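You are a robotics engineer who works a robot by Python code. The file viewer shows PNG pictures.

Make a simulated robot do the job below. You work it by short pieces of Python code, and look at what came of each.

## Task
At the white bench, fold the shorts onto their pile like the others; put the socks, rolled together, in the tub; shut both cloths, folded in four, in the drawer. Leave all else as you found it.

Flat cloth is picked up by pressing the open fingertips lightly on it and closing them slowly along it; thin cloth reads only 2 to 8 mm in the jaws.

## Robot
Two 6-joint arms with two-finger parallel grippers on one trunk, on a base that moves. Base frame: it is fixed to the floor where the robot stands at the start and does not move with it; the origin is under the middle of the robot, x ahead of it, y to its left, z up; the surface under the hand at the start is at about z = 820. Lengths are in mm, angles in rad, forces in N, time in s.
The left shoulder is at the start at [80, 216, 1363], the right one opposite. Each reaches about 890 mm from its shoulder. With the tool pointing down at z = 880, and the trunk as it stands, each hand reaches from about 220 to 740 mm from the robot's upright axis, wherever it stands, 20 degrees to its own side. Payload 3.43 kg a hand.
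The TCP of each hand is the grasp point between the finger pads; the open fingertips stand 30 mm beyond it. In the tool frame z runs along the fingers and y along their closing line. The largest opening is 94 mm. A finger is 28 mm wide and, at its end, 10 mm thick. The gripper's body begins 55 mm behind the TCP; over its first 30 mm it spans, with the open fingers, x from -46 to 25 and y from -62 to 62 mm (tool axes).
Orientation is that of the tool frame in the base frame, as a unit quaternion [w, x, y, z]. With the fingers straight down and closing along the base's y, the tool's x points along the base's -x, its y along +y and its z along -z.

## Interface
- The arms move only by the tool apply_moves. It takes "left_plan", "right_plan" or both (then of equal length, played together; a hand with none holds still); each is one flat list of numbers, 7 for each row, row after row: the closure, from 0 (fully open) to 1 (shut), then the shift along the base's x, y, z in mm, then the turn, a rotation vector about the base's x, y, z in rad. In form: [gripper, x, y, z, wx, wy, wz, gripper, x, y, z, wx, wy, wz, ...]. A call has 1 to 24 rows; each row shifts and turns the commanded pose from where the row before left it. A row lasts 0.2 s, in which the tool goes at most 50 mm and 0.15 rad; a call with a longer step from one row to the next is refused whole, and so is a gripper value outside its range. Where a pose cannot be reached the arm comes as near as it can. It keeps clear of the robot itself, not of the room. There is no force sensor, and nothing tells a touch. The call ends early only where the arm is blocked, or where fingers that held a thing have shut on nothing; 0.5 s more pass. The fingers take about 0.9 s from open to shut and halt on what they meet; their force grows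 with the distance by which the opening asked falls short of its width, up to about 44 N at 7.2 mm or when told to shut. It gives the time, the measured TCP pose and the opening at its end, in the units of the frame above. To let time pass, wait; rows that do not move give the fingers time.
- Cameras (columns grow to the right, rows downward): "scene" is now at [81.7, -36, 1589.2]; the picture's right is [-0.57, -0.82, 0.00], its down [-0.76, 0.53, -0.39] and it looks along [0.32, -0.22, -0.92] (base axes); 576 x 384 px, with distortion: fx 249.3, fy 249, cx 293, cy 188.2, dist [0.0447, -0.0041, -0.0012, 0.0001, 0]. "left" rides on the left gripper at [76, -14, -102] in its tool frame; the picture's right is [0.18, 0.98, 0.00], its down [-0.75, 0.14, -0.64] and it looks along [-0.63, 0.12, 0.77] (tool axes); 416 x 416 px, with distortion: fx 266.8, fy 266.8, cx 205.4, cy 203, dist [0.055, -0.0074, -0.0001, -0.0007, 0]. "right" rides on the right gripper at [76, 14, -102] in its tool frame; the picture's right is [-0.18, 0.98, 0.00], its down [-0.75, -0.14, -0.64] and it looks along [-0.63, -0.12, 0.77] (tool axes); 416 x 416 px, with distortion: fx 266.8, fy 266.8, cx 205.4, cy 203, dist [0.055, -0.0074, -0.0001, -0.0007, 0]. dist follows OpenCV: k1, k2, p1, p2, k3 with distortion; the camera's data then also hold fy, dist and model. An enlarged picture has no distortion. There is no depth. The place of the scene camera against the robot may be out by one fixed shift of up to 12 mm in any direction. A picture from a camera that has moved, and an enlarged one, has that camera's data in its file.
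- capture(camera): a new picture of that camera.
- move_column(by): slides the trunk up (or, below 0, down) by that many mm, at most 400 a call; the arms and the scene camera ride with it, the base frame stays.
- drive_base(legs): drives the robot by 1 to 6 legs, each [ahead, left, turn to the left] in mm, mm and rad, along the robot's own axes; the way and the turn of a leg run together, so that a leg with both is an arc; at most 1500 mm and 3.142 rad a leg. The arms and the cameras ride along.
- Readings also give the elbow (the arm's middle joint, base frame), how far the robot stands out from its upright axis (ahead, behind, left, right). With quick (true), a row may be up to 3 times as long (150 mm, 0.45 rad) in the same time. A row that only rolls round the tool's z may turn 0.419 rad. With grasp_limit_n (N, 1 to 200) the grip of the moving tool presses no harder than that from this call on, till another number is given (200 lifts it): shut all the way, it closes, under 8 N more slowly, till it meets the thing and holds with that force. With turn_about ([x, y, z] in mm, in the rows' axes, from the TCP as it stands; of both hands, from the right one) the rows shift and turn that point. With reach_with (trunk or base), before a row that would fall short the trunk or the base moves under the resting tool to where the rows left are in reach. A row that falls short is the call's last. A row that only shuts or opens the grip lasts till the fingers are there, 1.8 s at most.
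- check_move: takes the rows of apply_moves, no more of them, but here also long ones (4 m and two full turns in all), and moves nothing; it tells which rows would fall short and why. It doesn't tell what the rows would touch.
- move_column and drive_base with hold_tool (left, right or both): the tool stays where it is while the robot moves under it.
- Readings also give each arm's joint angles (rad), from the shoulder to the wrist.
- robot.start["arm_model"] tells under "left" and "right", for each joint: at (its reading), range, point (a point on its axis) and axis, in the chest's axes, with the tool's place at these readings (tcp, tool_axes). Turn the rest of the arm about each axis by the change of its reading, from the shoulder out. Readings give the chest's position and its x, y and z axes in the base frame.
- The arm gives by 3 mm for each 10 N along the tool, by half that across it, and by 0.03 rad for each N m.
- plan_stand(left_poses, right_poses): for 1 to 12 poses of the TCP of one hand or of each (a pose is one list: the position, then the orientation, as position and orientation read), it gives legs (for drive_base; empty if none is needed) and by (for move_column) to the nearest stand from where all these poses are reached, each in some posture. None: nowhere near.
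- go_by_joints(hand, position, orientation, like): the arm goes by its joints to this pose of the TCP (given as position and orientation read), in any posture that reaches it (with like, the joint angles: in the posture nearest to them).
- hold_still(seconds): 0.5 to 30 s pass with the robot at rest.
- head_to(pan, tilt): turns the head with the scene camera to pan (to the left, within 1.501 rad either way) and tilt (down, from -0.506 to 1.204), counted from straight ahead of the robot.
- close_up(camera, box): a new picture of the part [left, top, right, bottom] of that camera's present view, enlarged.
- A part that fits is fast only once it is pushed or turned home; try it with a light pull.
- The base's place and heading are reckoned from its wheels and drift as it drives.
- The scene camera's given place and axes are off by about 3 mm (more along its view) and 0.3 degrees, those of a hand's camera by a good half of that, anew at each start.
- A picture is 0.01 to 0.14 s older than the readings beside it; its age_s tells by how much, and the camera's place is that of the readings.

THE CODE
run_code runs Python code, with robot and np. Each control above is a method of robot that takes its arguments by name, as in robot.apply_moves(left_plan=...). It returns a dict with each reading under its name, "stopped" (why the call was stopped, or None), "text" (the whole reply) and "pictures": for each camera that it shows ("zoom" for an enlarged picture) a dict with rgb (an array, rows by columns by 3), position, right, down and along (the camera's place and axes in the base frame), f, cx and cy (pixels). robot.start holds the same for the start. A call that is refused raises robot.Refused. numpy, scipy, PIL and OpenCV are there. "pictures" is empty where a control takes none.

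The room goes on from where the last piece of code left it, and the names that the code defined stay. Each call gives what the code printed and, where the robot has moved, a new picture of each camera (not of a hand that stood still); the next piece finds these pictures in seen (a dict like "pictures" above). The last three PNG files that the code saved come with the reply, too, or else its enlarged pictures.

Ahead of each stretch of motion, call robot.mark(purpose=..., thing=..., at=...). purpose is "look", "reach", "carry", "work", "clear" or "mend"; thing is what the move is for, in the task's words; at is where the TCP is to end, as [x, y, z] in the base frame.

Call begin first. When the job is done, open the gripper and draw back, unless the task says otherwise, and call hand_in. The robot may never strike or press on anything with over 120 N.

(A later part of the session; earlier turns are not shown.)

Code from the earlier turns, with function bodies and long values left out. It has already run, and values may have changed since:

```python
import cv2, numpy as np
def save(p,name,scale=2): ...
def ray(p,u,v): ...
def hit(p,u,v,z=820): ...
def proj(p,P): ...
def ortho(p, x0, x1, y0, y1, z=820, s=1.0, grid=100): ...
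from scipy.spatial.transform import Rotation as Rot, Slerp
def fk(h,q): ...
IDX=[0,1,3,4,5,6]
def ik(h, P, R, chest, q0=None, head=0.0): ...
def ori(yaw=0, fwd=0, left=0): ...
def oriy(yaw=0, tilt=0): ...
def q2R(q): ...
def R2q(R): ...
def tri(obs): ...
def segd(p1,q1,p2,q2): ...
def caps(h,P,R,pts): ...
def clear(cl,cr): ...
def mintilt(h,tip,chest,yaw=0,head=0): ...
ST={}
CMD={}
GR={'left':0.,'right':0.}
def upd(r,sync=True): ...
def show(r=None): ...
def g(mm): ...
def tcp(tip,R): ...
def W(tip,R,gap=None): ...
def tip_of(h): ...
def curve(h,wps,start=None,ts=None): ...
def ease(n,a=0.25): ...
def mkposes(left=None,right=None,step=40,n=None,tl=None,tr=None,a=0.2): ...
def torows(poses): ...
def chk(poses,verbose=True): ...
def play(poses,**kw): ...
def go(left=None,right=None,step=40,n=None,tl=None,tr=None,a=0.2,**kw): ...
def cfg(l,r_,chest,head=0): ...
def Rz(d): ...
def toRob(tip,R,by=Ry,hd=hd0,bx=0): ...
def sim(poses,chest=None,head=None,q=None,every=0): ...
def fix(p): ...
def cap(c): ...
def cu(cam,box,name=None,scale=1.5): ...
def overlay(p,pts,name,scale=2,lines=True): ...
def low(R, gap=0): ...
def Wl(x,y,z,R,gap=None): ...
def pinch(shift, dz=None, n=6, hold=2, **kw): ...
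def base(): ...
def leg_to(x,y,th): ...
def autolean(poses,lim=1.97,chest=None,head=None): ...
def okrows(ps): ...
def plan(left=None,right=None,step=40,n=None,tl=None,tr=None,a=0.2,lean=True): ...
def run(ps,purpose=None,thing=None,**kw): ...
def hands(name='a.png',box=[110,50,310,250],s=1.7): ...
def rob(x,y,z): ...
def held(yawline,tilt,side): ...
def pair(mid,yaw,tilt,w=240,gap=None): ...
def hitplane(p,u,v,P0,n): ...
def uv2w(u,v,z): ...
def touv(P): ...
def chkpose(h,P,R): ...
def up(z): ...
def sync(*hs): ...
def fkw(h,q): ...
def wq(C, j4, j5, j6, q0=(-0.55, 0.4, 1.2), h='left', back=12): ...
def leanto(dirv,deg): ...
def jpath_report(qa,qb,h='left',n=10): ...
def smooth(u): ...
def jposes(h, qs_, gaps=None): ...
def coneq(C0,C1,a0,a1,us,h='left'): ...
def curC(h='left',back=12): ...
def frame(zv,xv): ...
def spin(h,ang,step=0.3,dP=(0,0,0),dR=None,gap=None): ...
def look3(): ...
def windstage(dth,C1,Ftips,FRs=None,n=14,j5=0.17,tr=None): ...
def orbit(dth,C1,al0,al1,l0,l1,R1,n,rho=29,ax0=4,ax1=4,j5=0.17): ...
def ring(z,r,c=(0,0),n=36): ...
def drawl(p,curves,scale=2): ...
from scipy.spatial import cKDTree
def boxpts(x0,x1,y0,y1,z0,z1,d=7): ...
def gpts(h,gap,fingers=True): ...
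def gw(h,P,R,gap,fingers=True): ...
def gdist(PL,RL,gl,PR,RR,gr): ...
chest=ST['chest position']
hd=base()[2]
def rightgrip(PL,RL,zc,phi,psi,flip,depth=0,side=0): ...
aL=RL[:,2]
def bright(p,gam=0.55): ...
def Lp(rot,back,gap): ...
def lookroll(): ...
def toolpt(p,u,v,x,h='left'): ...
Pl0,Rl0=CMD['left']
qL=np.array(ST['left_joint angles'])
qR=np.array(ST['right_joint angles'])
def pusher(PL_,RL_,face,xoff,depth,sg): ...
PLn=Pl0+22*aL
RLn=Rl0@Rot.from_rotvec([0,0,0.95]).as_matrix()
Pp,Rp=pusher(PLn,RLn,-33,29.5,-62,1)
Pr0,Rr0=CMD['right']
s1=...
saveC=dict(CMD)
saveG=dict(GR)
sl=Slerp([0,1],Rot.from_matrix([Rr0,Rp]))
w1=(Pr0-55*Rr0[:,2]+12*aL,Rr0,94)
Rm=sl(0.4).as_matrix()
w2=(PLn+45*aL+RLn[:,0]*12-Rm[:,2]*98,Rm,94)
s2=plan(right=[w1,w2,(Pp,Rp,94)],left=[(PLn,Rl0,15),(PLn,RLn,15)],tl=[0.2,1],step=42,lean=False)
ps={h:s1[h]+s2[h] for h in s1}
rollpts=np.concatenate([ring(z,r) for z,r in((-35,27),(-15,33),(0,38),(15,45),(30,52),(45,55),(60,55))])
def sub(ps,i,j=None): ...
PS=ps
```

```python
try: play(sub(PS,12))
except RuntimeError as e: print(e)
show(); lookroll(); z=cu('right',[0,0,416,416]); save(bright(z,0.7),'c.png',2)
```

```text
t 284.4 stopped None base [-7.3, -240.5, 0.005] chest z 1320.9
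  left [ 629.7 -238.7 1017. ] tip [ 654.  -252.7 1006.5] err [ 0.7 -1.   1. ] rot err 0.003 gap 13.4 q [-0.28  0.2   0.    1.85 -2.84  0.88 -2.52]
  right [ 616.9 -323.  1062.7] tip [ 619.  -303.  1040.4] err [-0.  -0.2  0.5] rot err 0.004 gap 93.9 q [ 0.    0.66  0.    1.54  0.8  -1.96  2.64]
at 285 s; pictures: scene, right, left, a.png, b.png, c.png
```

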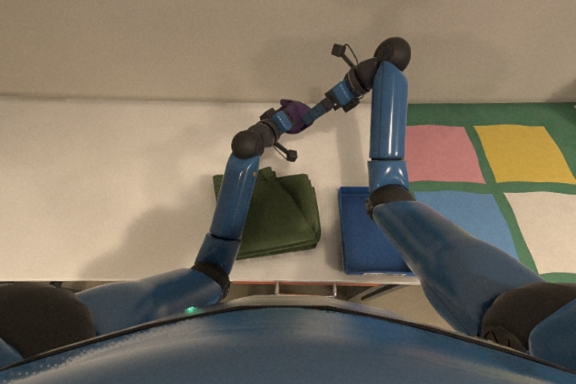

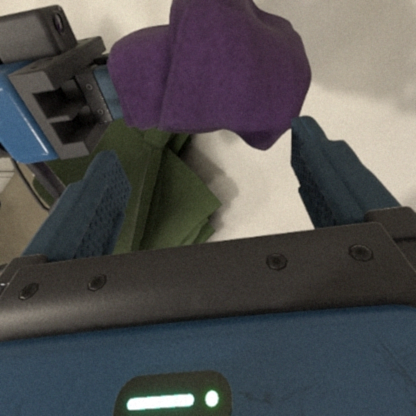

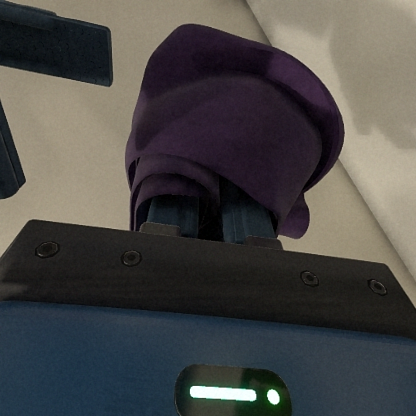

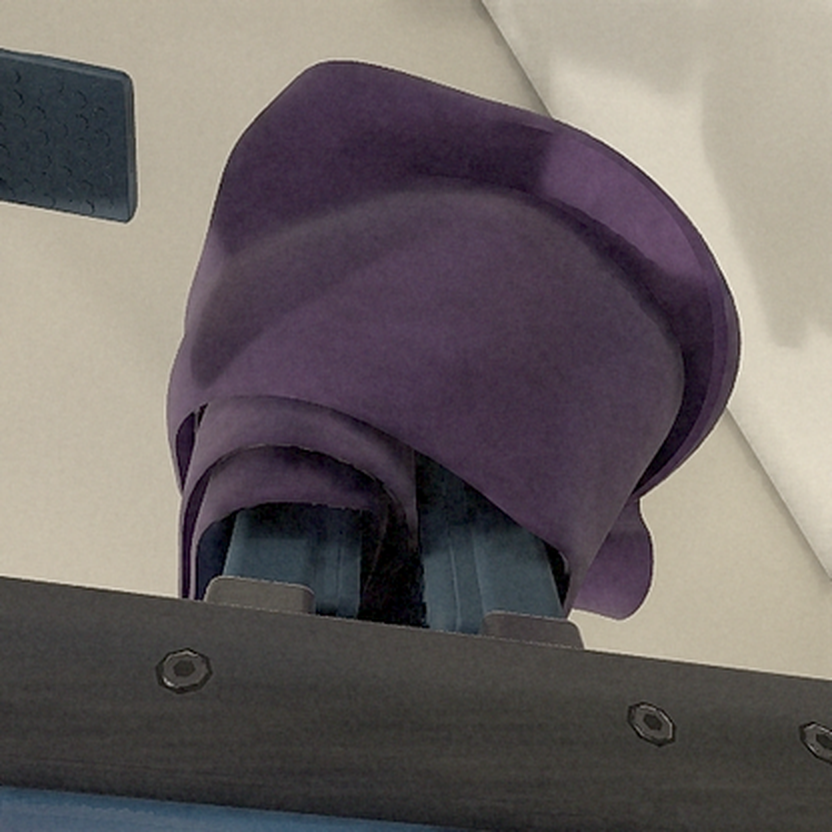

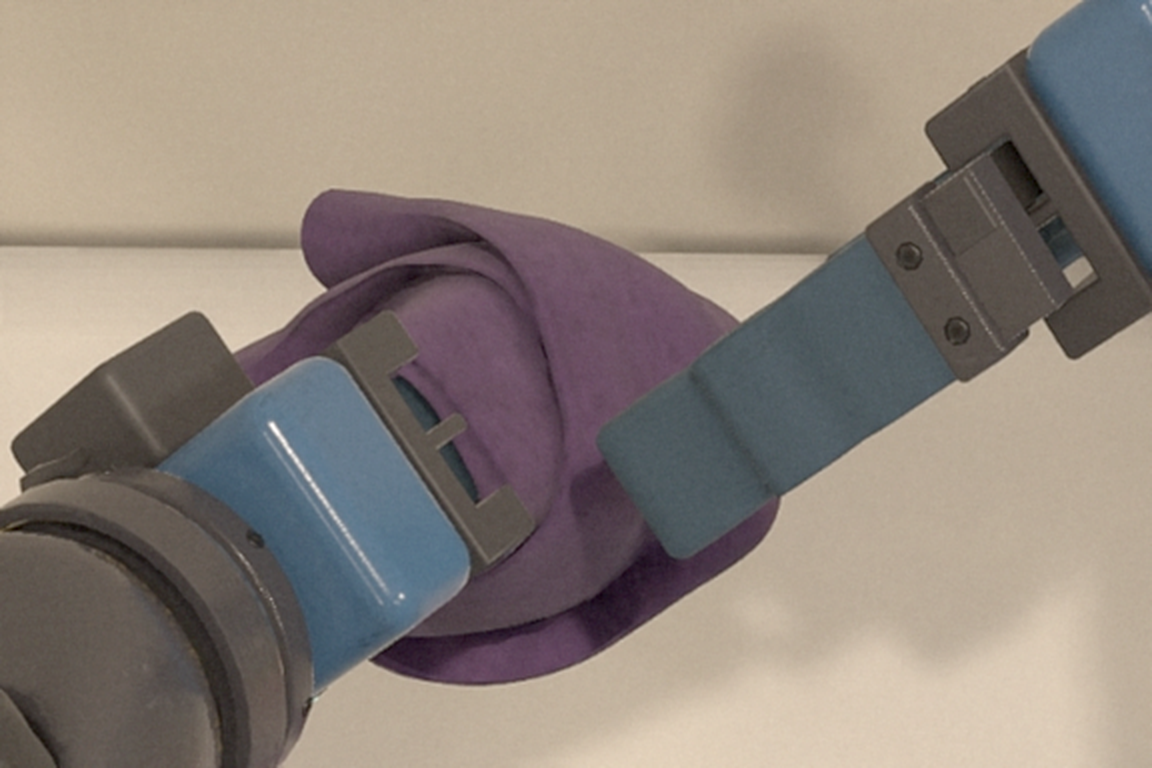

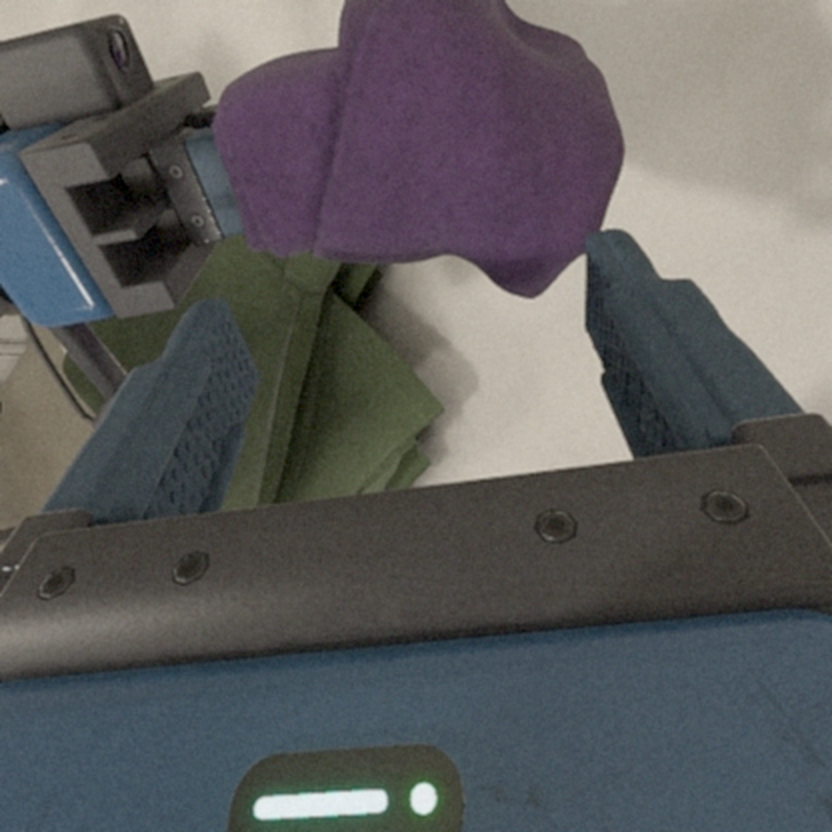

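```python
def meas(h): return np.array(ST[h+'_position'],float),q2R(ST[h+'_orientation'])
def fingerlines(P_,R_,gap):
    o=[]
    for sg in(1,-1):
        y0=sg*gap/2
        o.append([P_+R_@np.array(v) for v in([-14,y0,-45],[-14,y0,30],[14,y0,30],[14,y0,-45],[14,y0+sg*14,-45],[14,y0+sg*14,5],[14,y0+sg*10,5],[14,y0+sg*10,30],[14,y0,30],[14,y0+sg*10,30],[-14,y0+sg*10,30],[-14,y0,30],[-14,y0+sg*10,30],[-14,y0+sg*10,5],[-14,y0+sg*14,5],[-14,y0+sg*14,-45])])
    return o
Pl,Rl=meas('left'); Pr,Rr=meas('right')
print('right in left frame',((Pr-Pl)@Rl).round(1),(Rl.T@Rr).round(3))
L=fingerlines(Pl,Rl,13.4); Rn=fingerlines(Pr,Rr,94); Rf=fingerlines(Pr+Rr[:,2]*74,Rr,94)
z1=bright(cu('left',[0,0,416,416]),0.7); save(drawl(z1,L+Rn+Rf,2.4),'a.png',1)
z2=bright(cu('scene',[262,85,337,140]),0.7); save(drawl(z2,L+Rn+Rf,2),'b.png',1)
z3=bright(cu('right',[20,0,360,280]),0.7); save(drawl(z3,L+Rn+Rf,2.4),'c.png',1)
```

```text
right in left frame [ 29.6 -91.2  13.1] [[-1.    -0.002  0.004]
 [ 0.004 -0.005  1.   ]
 [-0.002  1.     0.005]]
at 285 s; pictures: a.png, b.png, c.png
```

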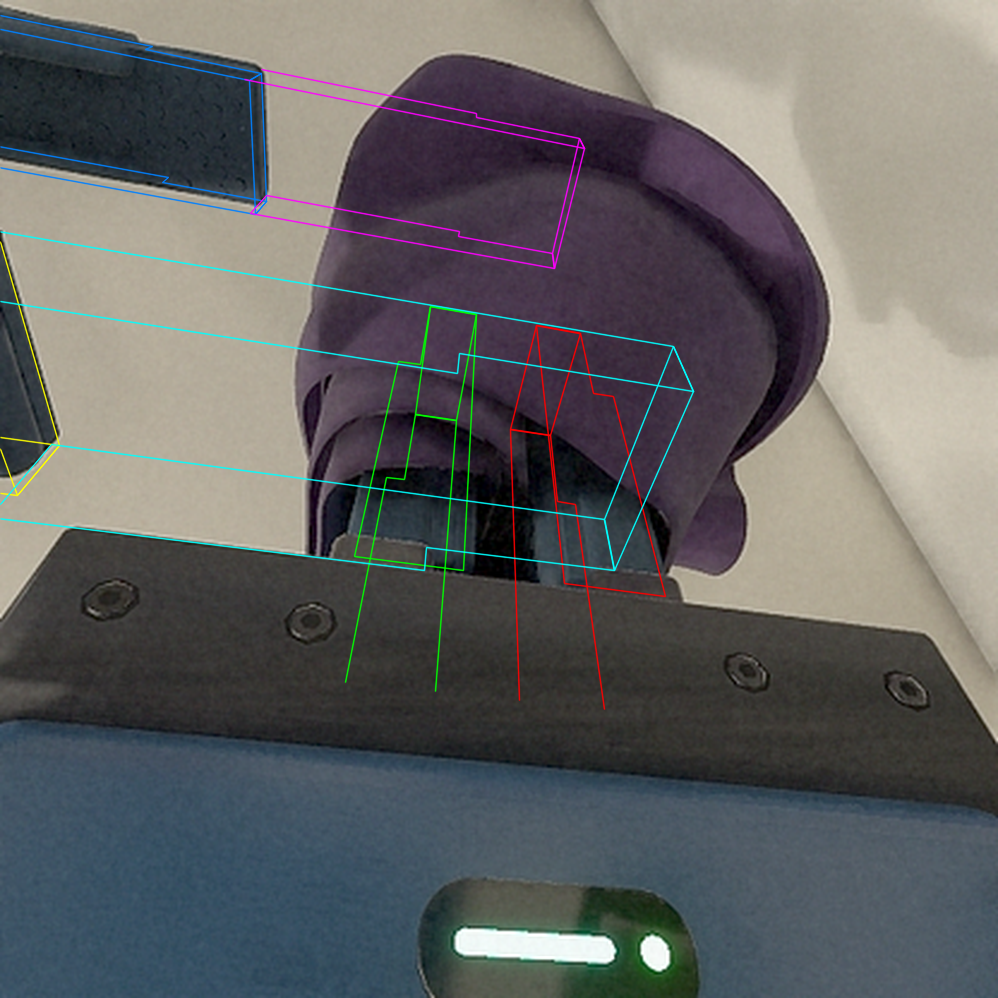

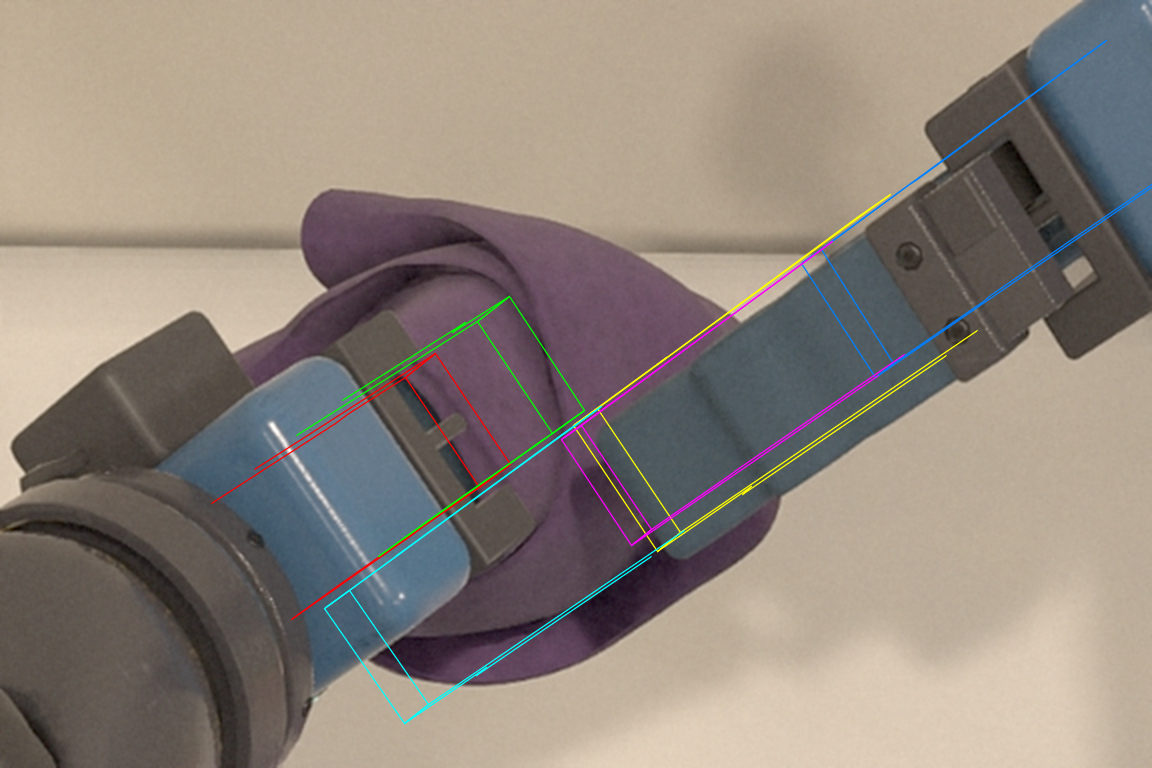

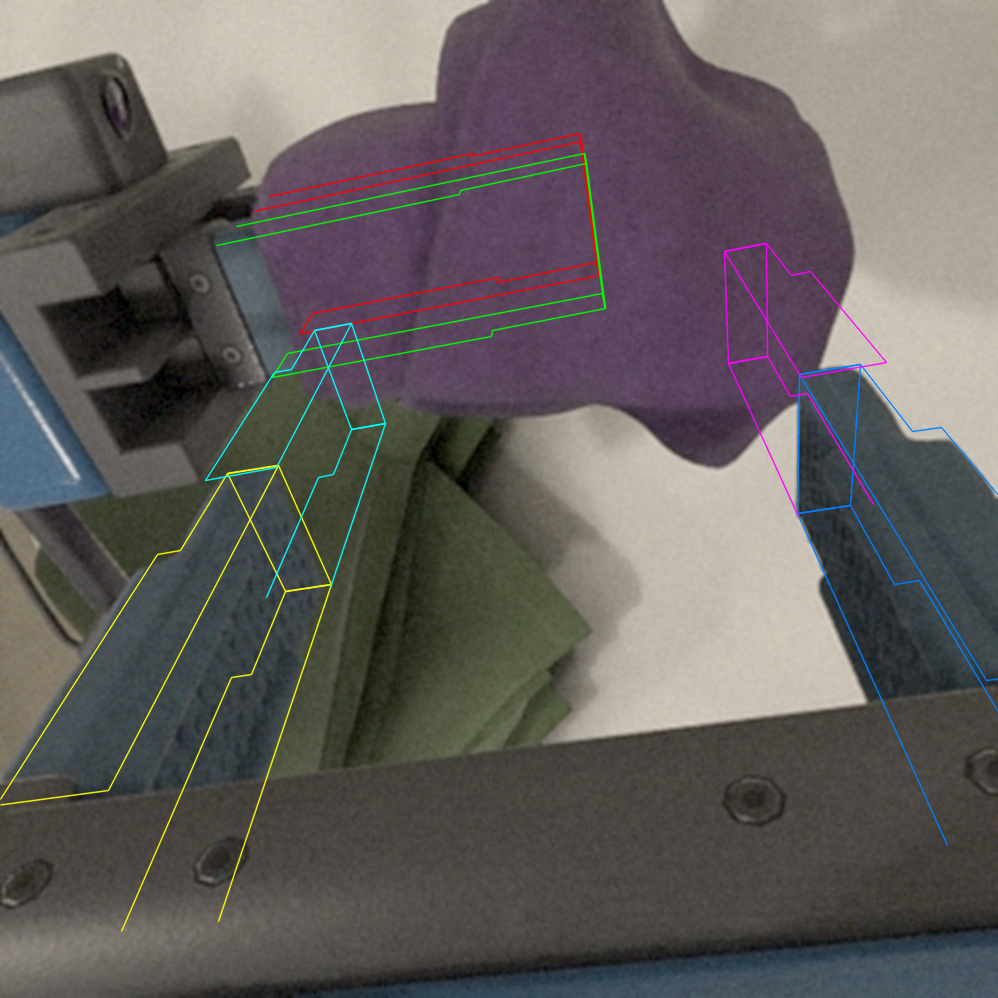

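```python
Pl,Rl=meas('left')
Pq,Rq=pusher(Pl,Rl,-36,32.5,22,1)
Pq0,_=pusher(Pl,Rl,-36,33.5,-35,1)
ps=plan(right=[(Pq0,Rq,94),(Pq,Rq,94)],step=16,lean=False)
print([round(cKDTree(gw('left',Pl,Rl,13,False)).query(gw('right',b_[0],b_[1],94))[0].min()) for b_ in ps['right']])
try: run(ps,'mend','socks: finger behind the roll')
except RuntimeError as e: print(e)
def look2():
    z1=bright(cu('left',[20,0,396,320]),0.7); save(z1,'a.png',2.2)
    z2=bright(cu('scene',[262,85,337,140]),0.7); save(z2,'b.png',1.6)
    z3=bright(cu('right',[20,0,360,280]),0.7); save(z3,'c.png',2.2)
    Pl,Rl=meas('left'); Pr,Rr=meas('right'); print('right in left frame',((Pr-Pl)@Rl).round(1))
look2()
```

```text
[11, 5, 4, 3, 2, 2, 2]
rows 7 worst ik err 0 min clearance -4 lowest elbow 973
check: 7 rows; every row is in reach
t 286.7 stopped None base [-7.3, -240.5, 0.005] chest z 1320.9
  left [ 629.3 -238.5 1016.5] tip [ 653.6 -252.6 1005.9] err [ 0.3 -0.8  0.5] rot err 0.003 gap 13.4 q [-0.28  0.2   0.    1.85 -2.84  0.88 -2.52]
  right [ 619.2 -268.5 1000. ] tip [ 621.2 -248.3  977.9] err [ 0.  -0.6 -0.3] rot err 0.004 gap 93.9 q [-0.1   0.6   0.    1.44  0.74 -1.78  2.58]
right in left frame [32.6 -8.6 11.7]
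at 287 s; pictures: scene, right, a.png, b.png, c.png
```

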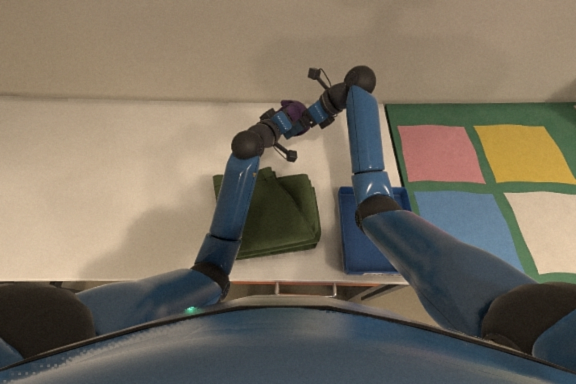

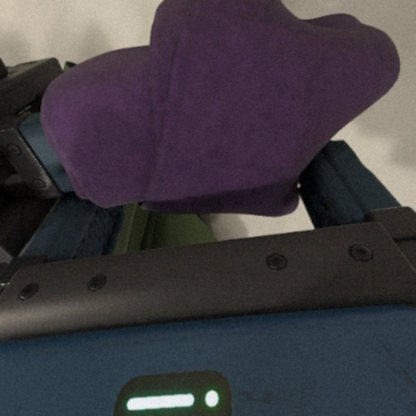

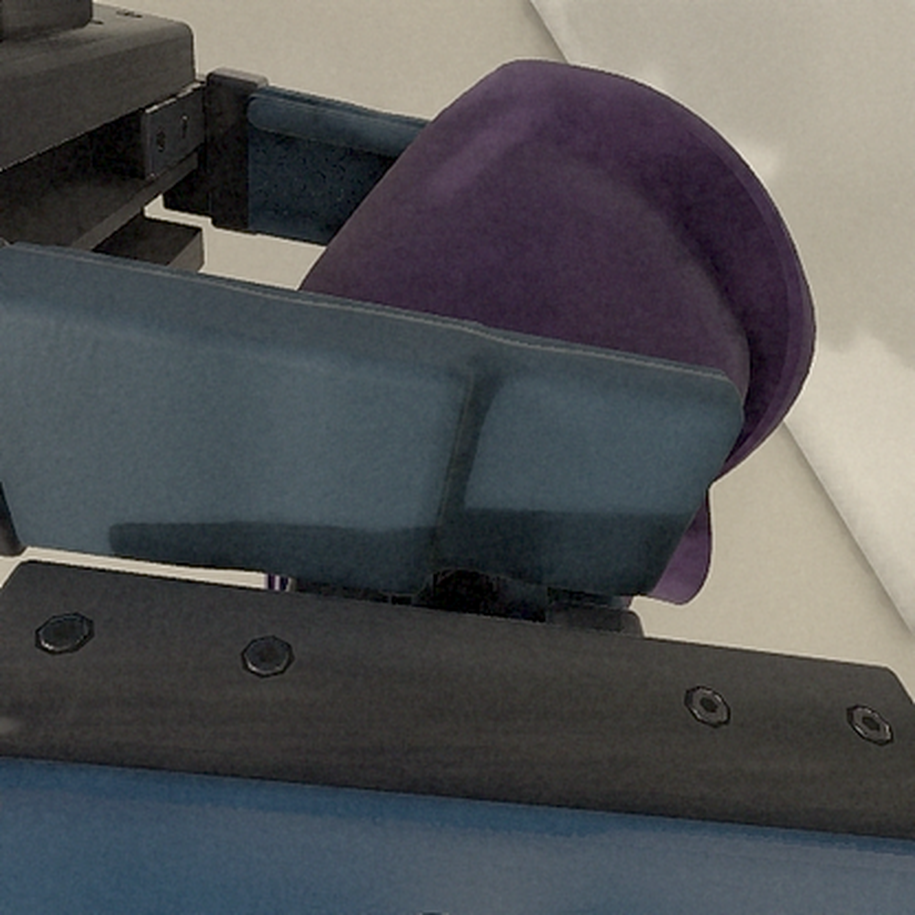

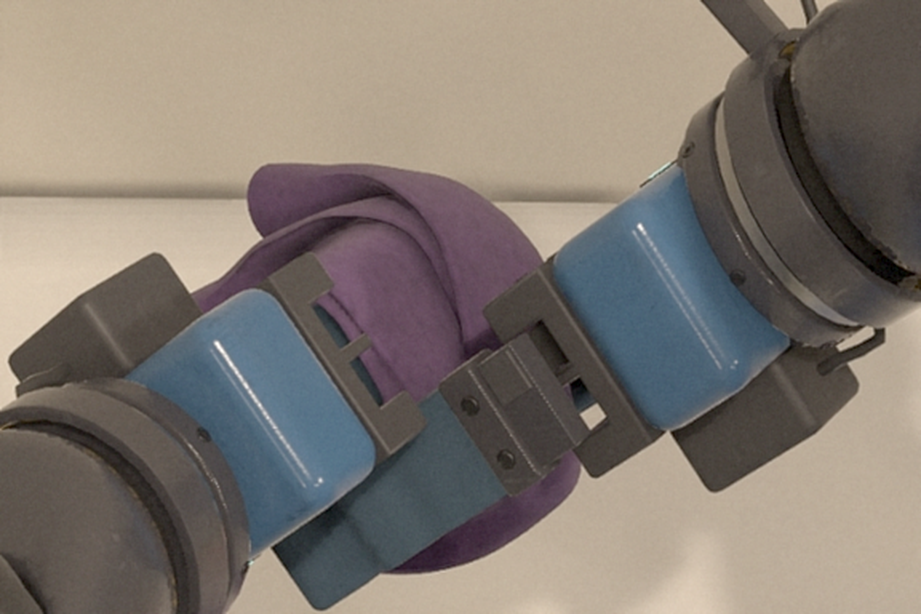

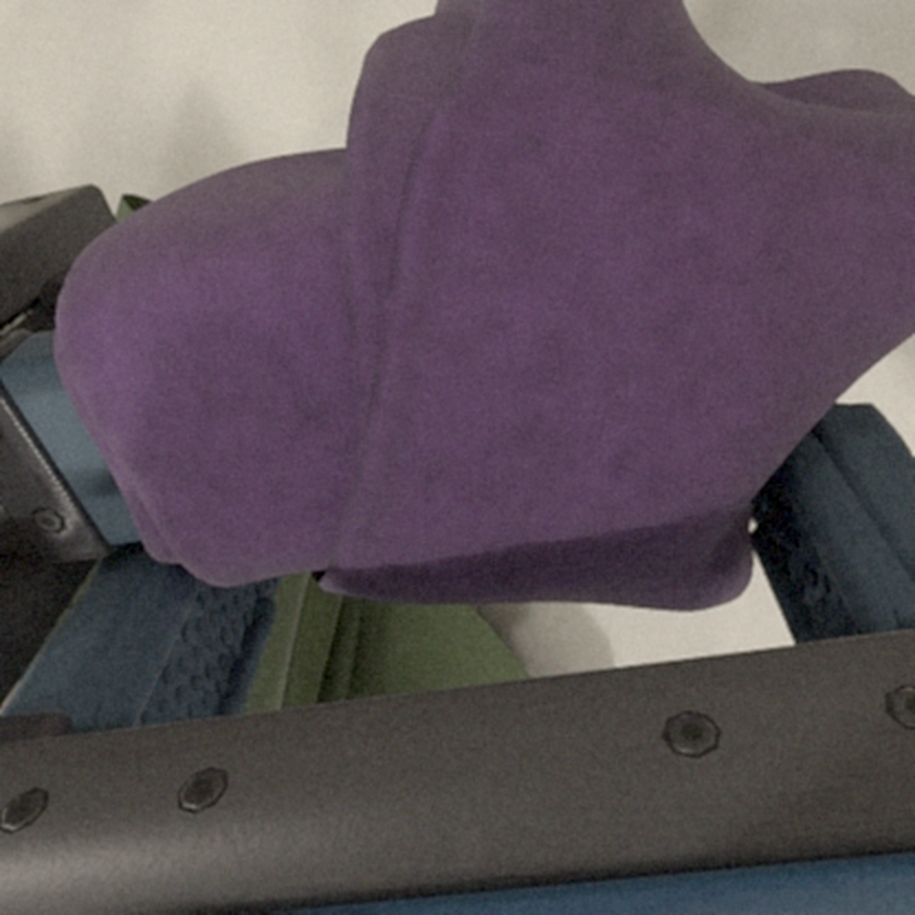

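```python
Pr0,Rr0=CMD['right']; a=Rl[:,2]; xl=Rl[:,0]
robot.mark(purpose='work',thing='socks: push the roll along the left fingers',at=[round(float(x)) for x in Pr0+a*40])
ps={'right':[(Pr0+a*d-xl*e,Rr0,0.0) for d,e in((2,1.2),(7,1.5),(12,1.5),(17,1.5),(22,1.5))]}
try: play(ps)
except RuntimeError as e: print(e)
show(); look2()
```

```text
t 288.6 stopped None base [-7.3, -240.5, 0.005] chest z 1320.9
  left [ 629.8 -238.7 1016.5] tip [ 654.1 -252.7 1006. ] err [ 0.8 -1.   0.5] rot err 0.003 gap 13.4 q [-0.28  0.2   0.    1.85 -2.84  0.87 -2.52]
  right [ 637.4 -277.7  993.9] tip [ 639.5 -257.5  971.8] err [-0.5 -0.4  0.4] rot err 0.005 gap 94.1 q [-0.08  0.64  0.    1.34  0.74 -1.75  2.52]
right in left frame [31.1 -9.  32.3]
at 289 s; pictures: scene, right, a.png, b.png, c.png
```

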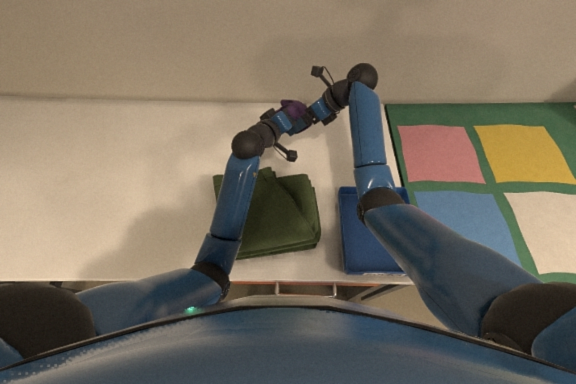

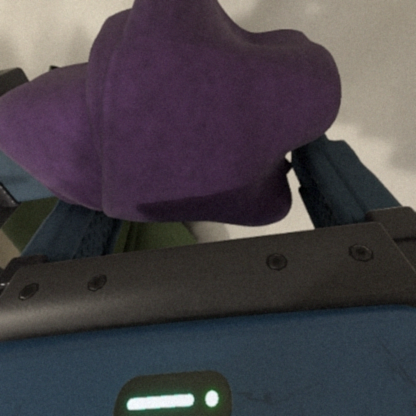

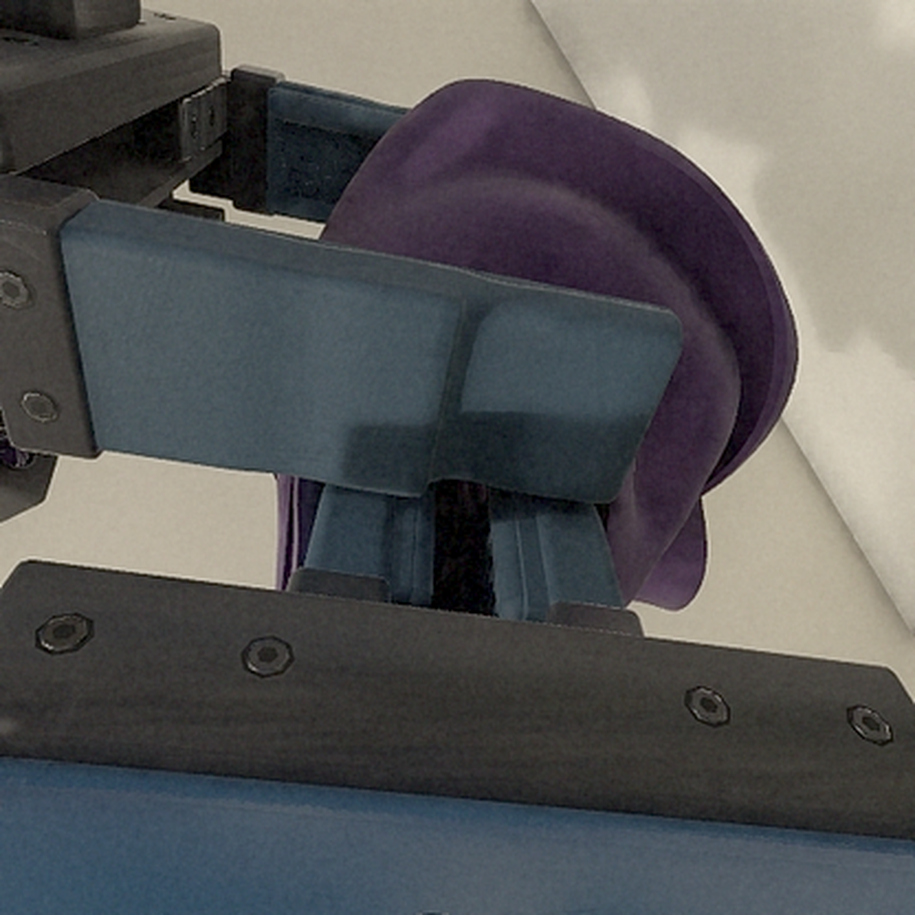

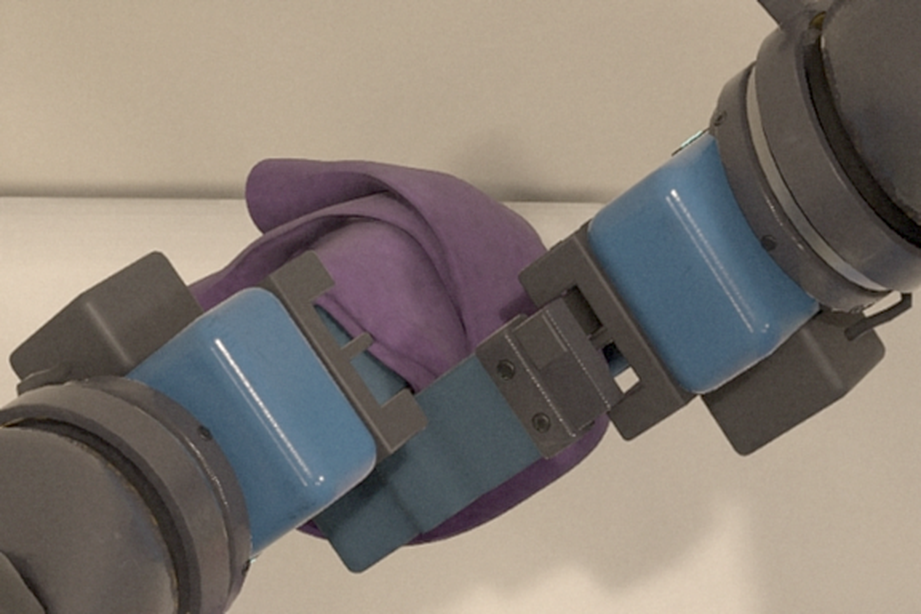

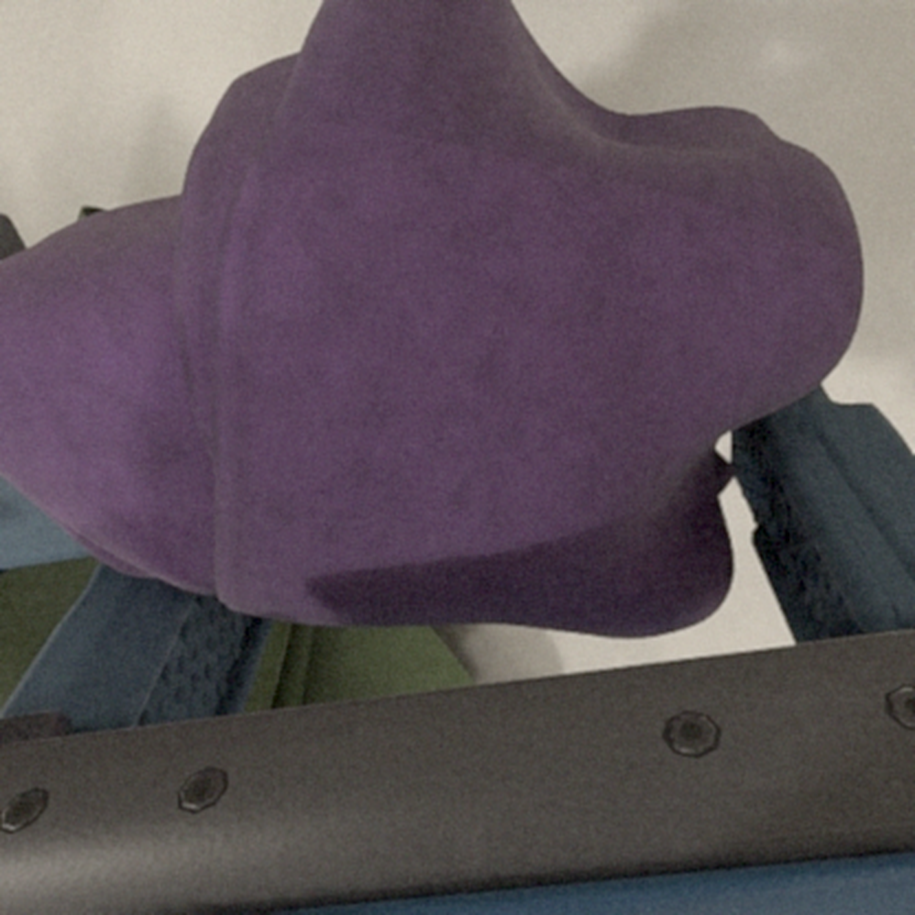

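```python
Pr0,Rr0=CMD['right']
ps={'right':[(Pr0+a*d-xl*e,Rr0,0.0) for d,e in((4,0),(9,0),(14,0),(18,0))]}
try: play(ps)
except RuntimeError as e: print(e)
show(); look2()
```

```text
t 289.9 stopped None base [-7.3, -240.5, 0.005] chest z 1320.9
  left [ 630.6 -238.5 1016.6] tip [ 655.  -252.5 1006.1] err [ 1.6 -0.8  0.6] rot err 0.004 gap 13.4 q [-0.28  0.21  0.    1.85 -2.84  0.87 -2.52]
  right [ 651.5 -285.9  986.9] tip [ 653.5 -265.7  964.8] err [-1.  -0.1 -0.2] rot err 0.009 gap 94.1 q [-0.06  0.68  0.    1.25  0.74 -1.72  2.48]
right in left frame [32.4 -8.4 49.5]
at 290 s; pictures: scene, right, a.png, b.png, c.png
```

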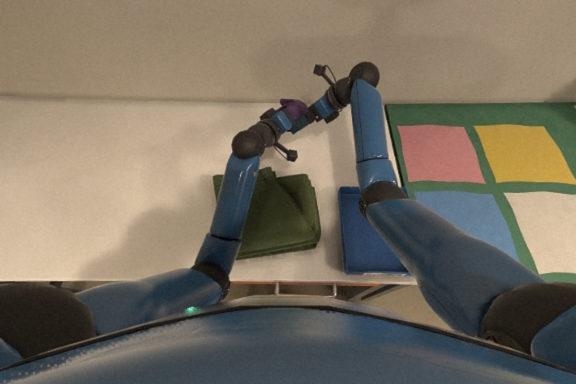

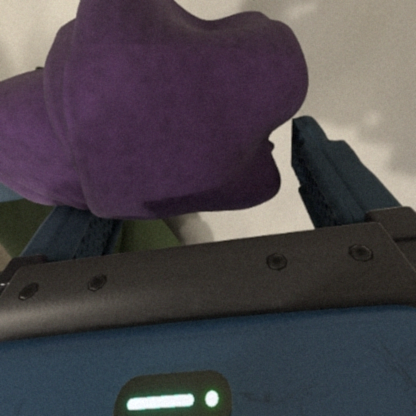

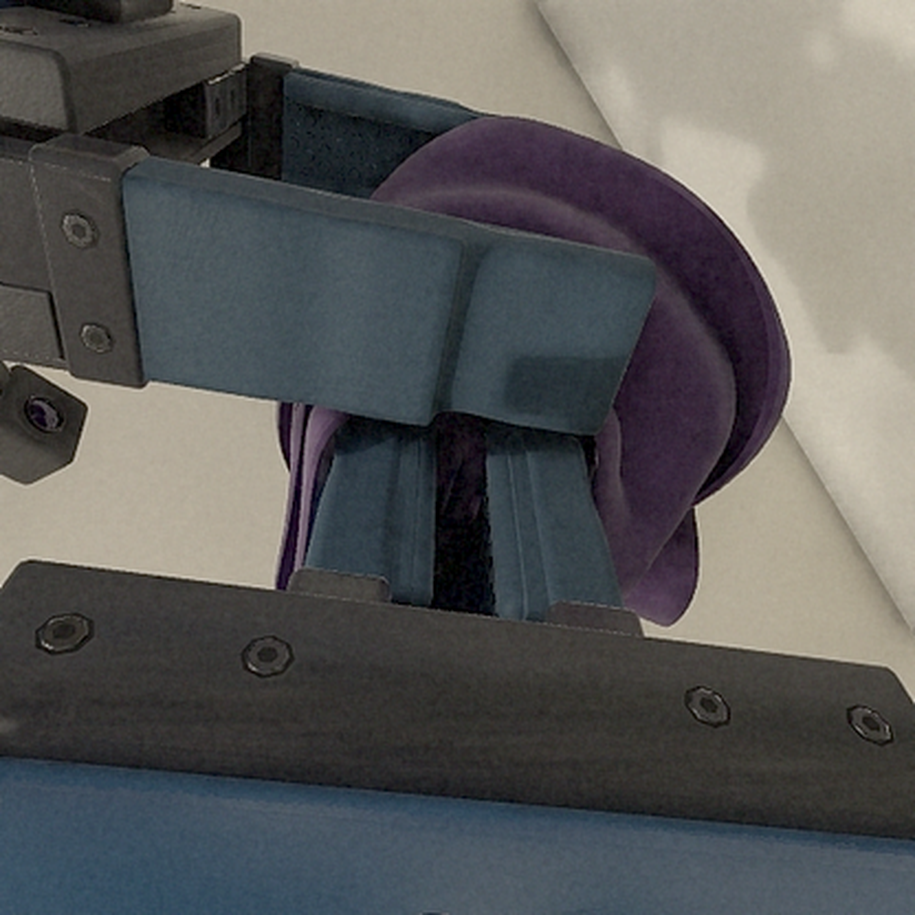

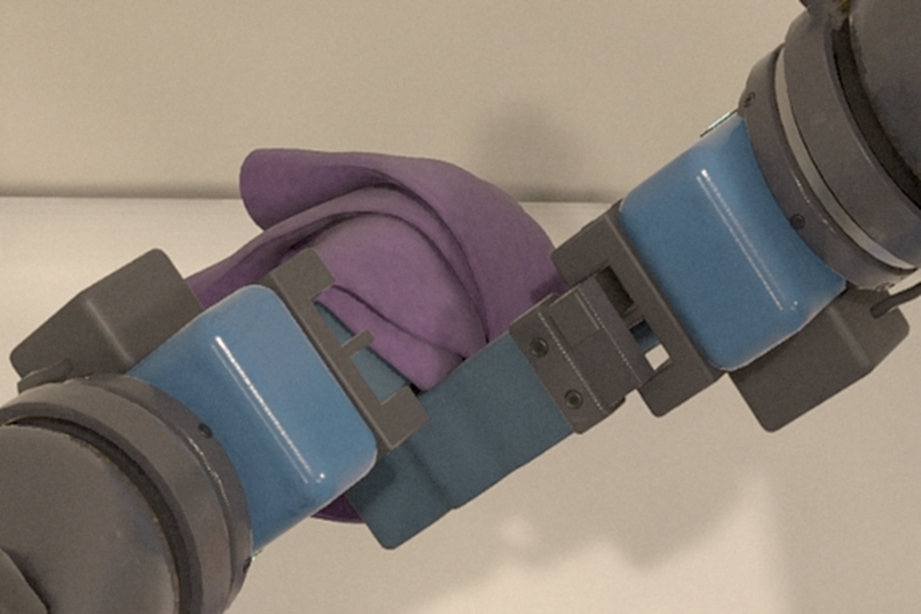

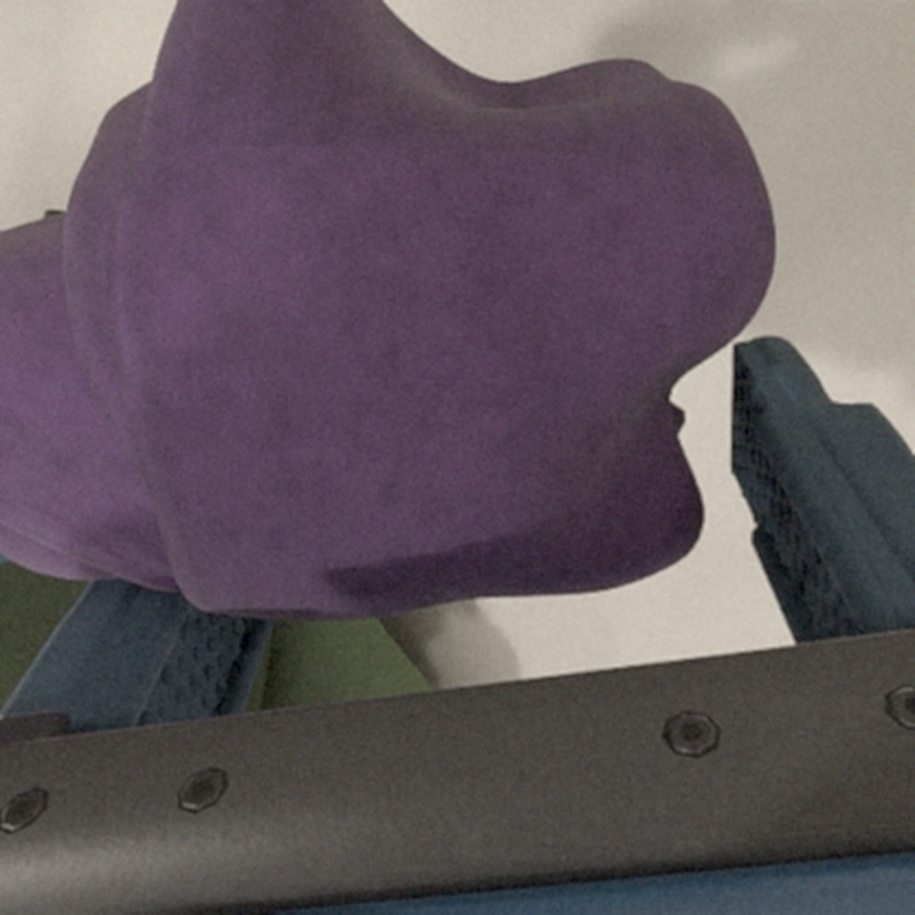

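```python
Pl,Rl=meas('left'); a=Rl[:,2]; xl=Rl[:,0]; yl=Rl[:,1]
Pr0,Rr0=CMD['right']
def LF(x,y,z): return Pl+Rl@np.array([x,y,z],float)
Rk=np.stack([-a,np.cross(yl,-a),yl],1); print(np.linalg.det(Rk),Rk.round(2).T)
sl=Slerp([0,1],Rot.from_matrix([Rr0,Rk]))
wps=[(Pr0+xl*5-a*2-yl*12,Rr0,94),(LF(36,-78,50),Rr0,94),(LF(18,-92,56),sl(0.5).as_matrix(),94),(LF(-2,-84,60),Rk,94)]
ps=plan(right=wps,step=42,lean=False)
P,R=Pl,Rl
rollpts=np.concatenate([ring(z,r) for z,r in((-35,27),(-15,33),(0,38),(15,45),(30,50),(45,50),(60,50),(75,45))])
print([round(cKDTree(rollpts).query(gw('right',p[0],p[1],94))[0].min()) for p in ps['right']])
print([round(cKDTree(gw('left',Pl,Rl,13,False)).query(gw('right',b_[0],b_[1],94))[0].min()) for b_ in ps['right']])
try: run(ps,'reach','socks: the roll')
except RuntimeError as e: print(e)
look2()
```

```text
1.0000000000000004 [[-0.81  0.47  0.35]
 [ 0.58  0.58  0.58]
 [ 0.07  0.67 -0.74]]
[1, 2, 5, 17, 20, 20, 20, 20, 22, 23, 23, 24, 23, 23, 23, 22, 21, 20]
[40, 40, 41, 42, 42, 45, 49, 54, 59, 66, 72, 79, 85, 91, 96, 100, 102, 103]
rows 18 worst ik err 0 min clearance 8 lowest elbow 973
check: 18 rows; every row is in reach
t 294.1 stopped None base [-7.3, -240.5, 0.005] chest z 1320.9
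  left [ 629.2 -238.4 1016.5] tip [ 653.5 -252.5 1006. ] err [ 0.2 -0.7  0.5] rot err 0.001 gap 13.4 q [-0.28  0.2   0.    1.85 -2.84  0.87 -2.52]
  right [ 674.6 -321.6 1058.8] tip [ 676.6 -301.5 1036.7] err [-0.2  0.1 -0.1] rot err 0.005 gap 93.9 q [ 0.    0.81  0.    1.23  0.77 -1.85  0.94]
right in left frame [ -2.8 -83.8  61.1]
at 294 s; pictures: scene, right, a.png, b.png, c.png
```

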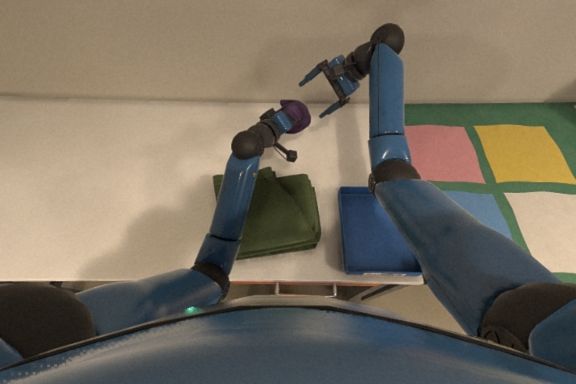

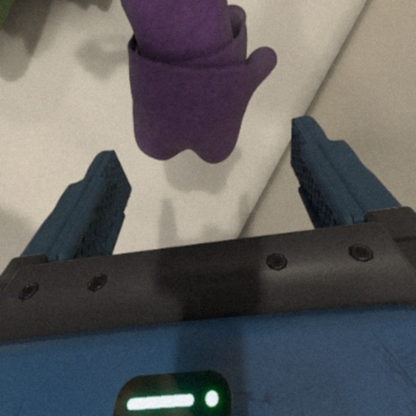

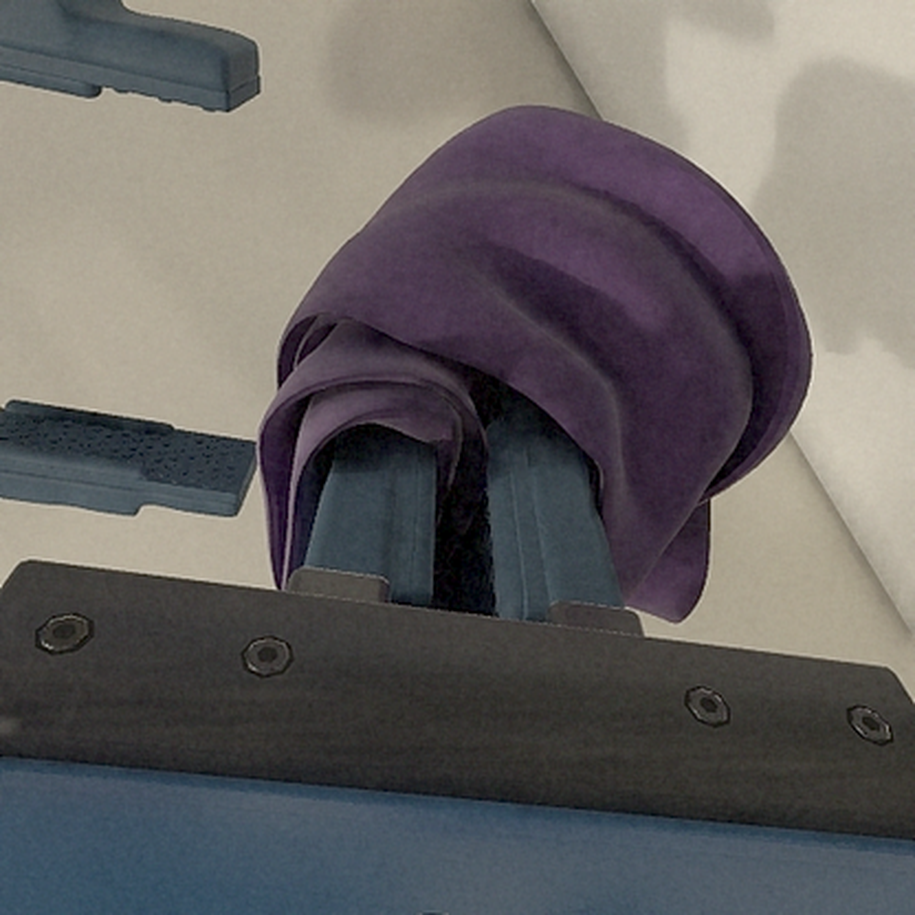

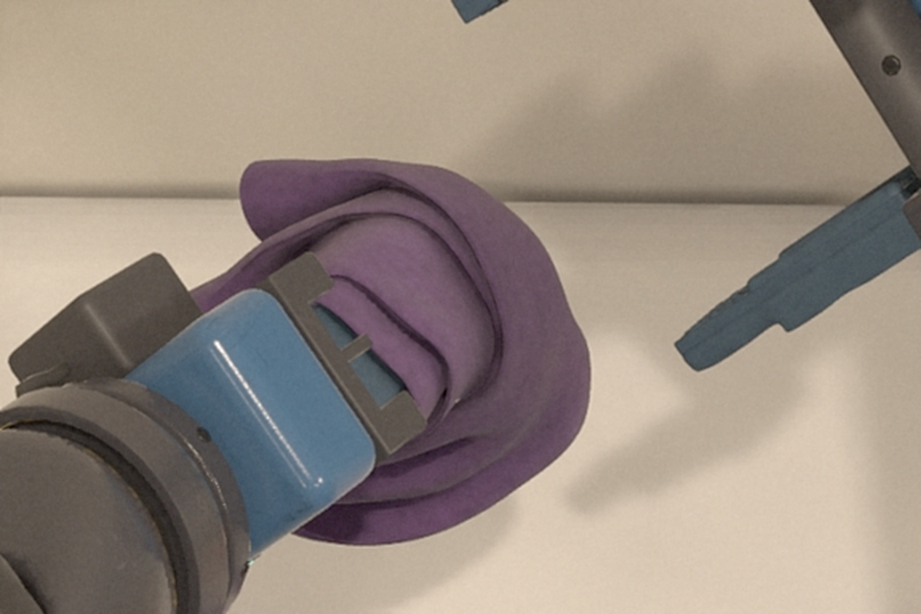

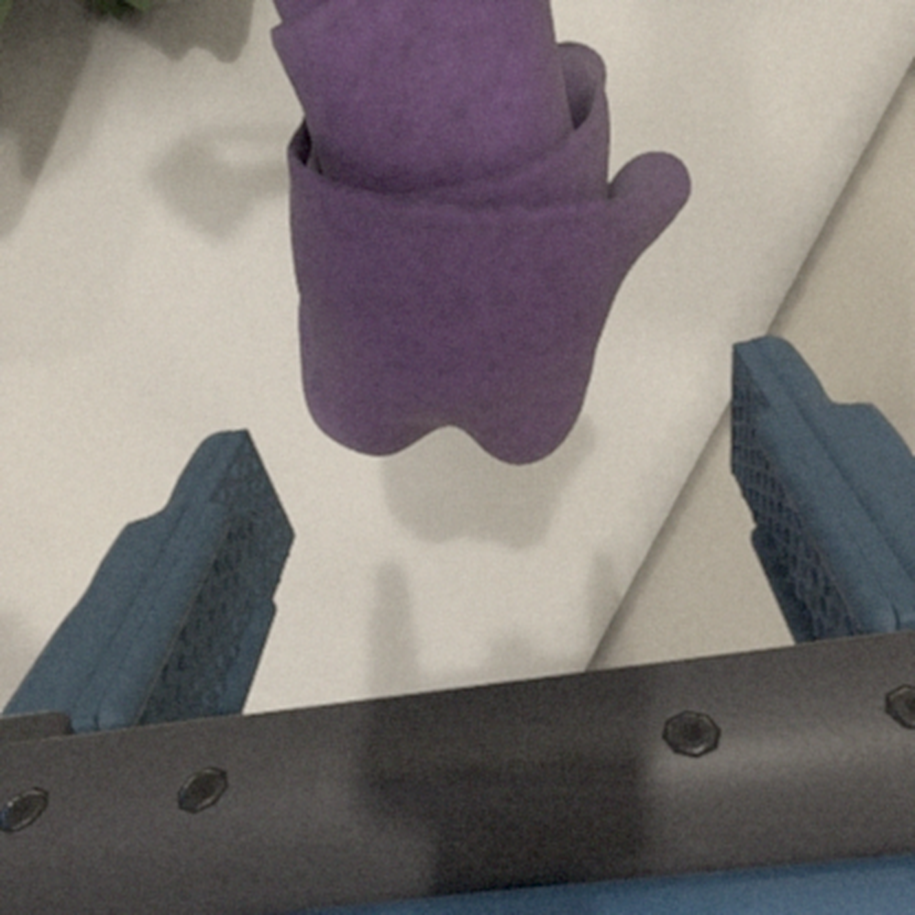

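```python
Pl,Rl=meas('left'); P,R=Pl,Rl
z1=cu('left',[20,0,396,320])
for nm,(uu,vv,x) in dict(inner=(370,425,17),inner_slot=(450,440,15),outer_toe=(380,385,22),second=(440,360,24),second_f2=(590,455,18),second_top=(330,315,22)).items():
    print(nm,toolpt(z1,uu/2.2,vv/2.2,x))
L=fingerlines(Pl,Rl,13.4)
z3=bright(cu('right',[80,0,320,200]),0.7)
cv=[[LF(x,-28,z) for x in(-50,50)] for z in(0,30,40,68)]
save(drawl(z3,L+cv,2.2),'c.png',1)
Pr,Rr=meas('right'); fin=fingerlines(LF(-2,0,54),Rr,94)
save(drawl(bright(z1,0.7),L+fin,2.2),'a.png',1)
```

```text
inner [ 17.  -16.8  -9.9]
inner_slot [15.  -3.1 -7.5]
outer_toe [ 22.  -16.1  -5.2]
second [24.  -6.5  3.3]
second_f2 [ 18.   20.5 -10. ]
second_top [ 22.  -27.5  18.2]
at 294 s; pictures: c.png, a.png
```

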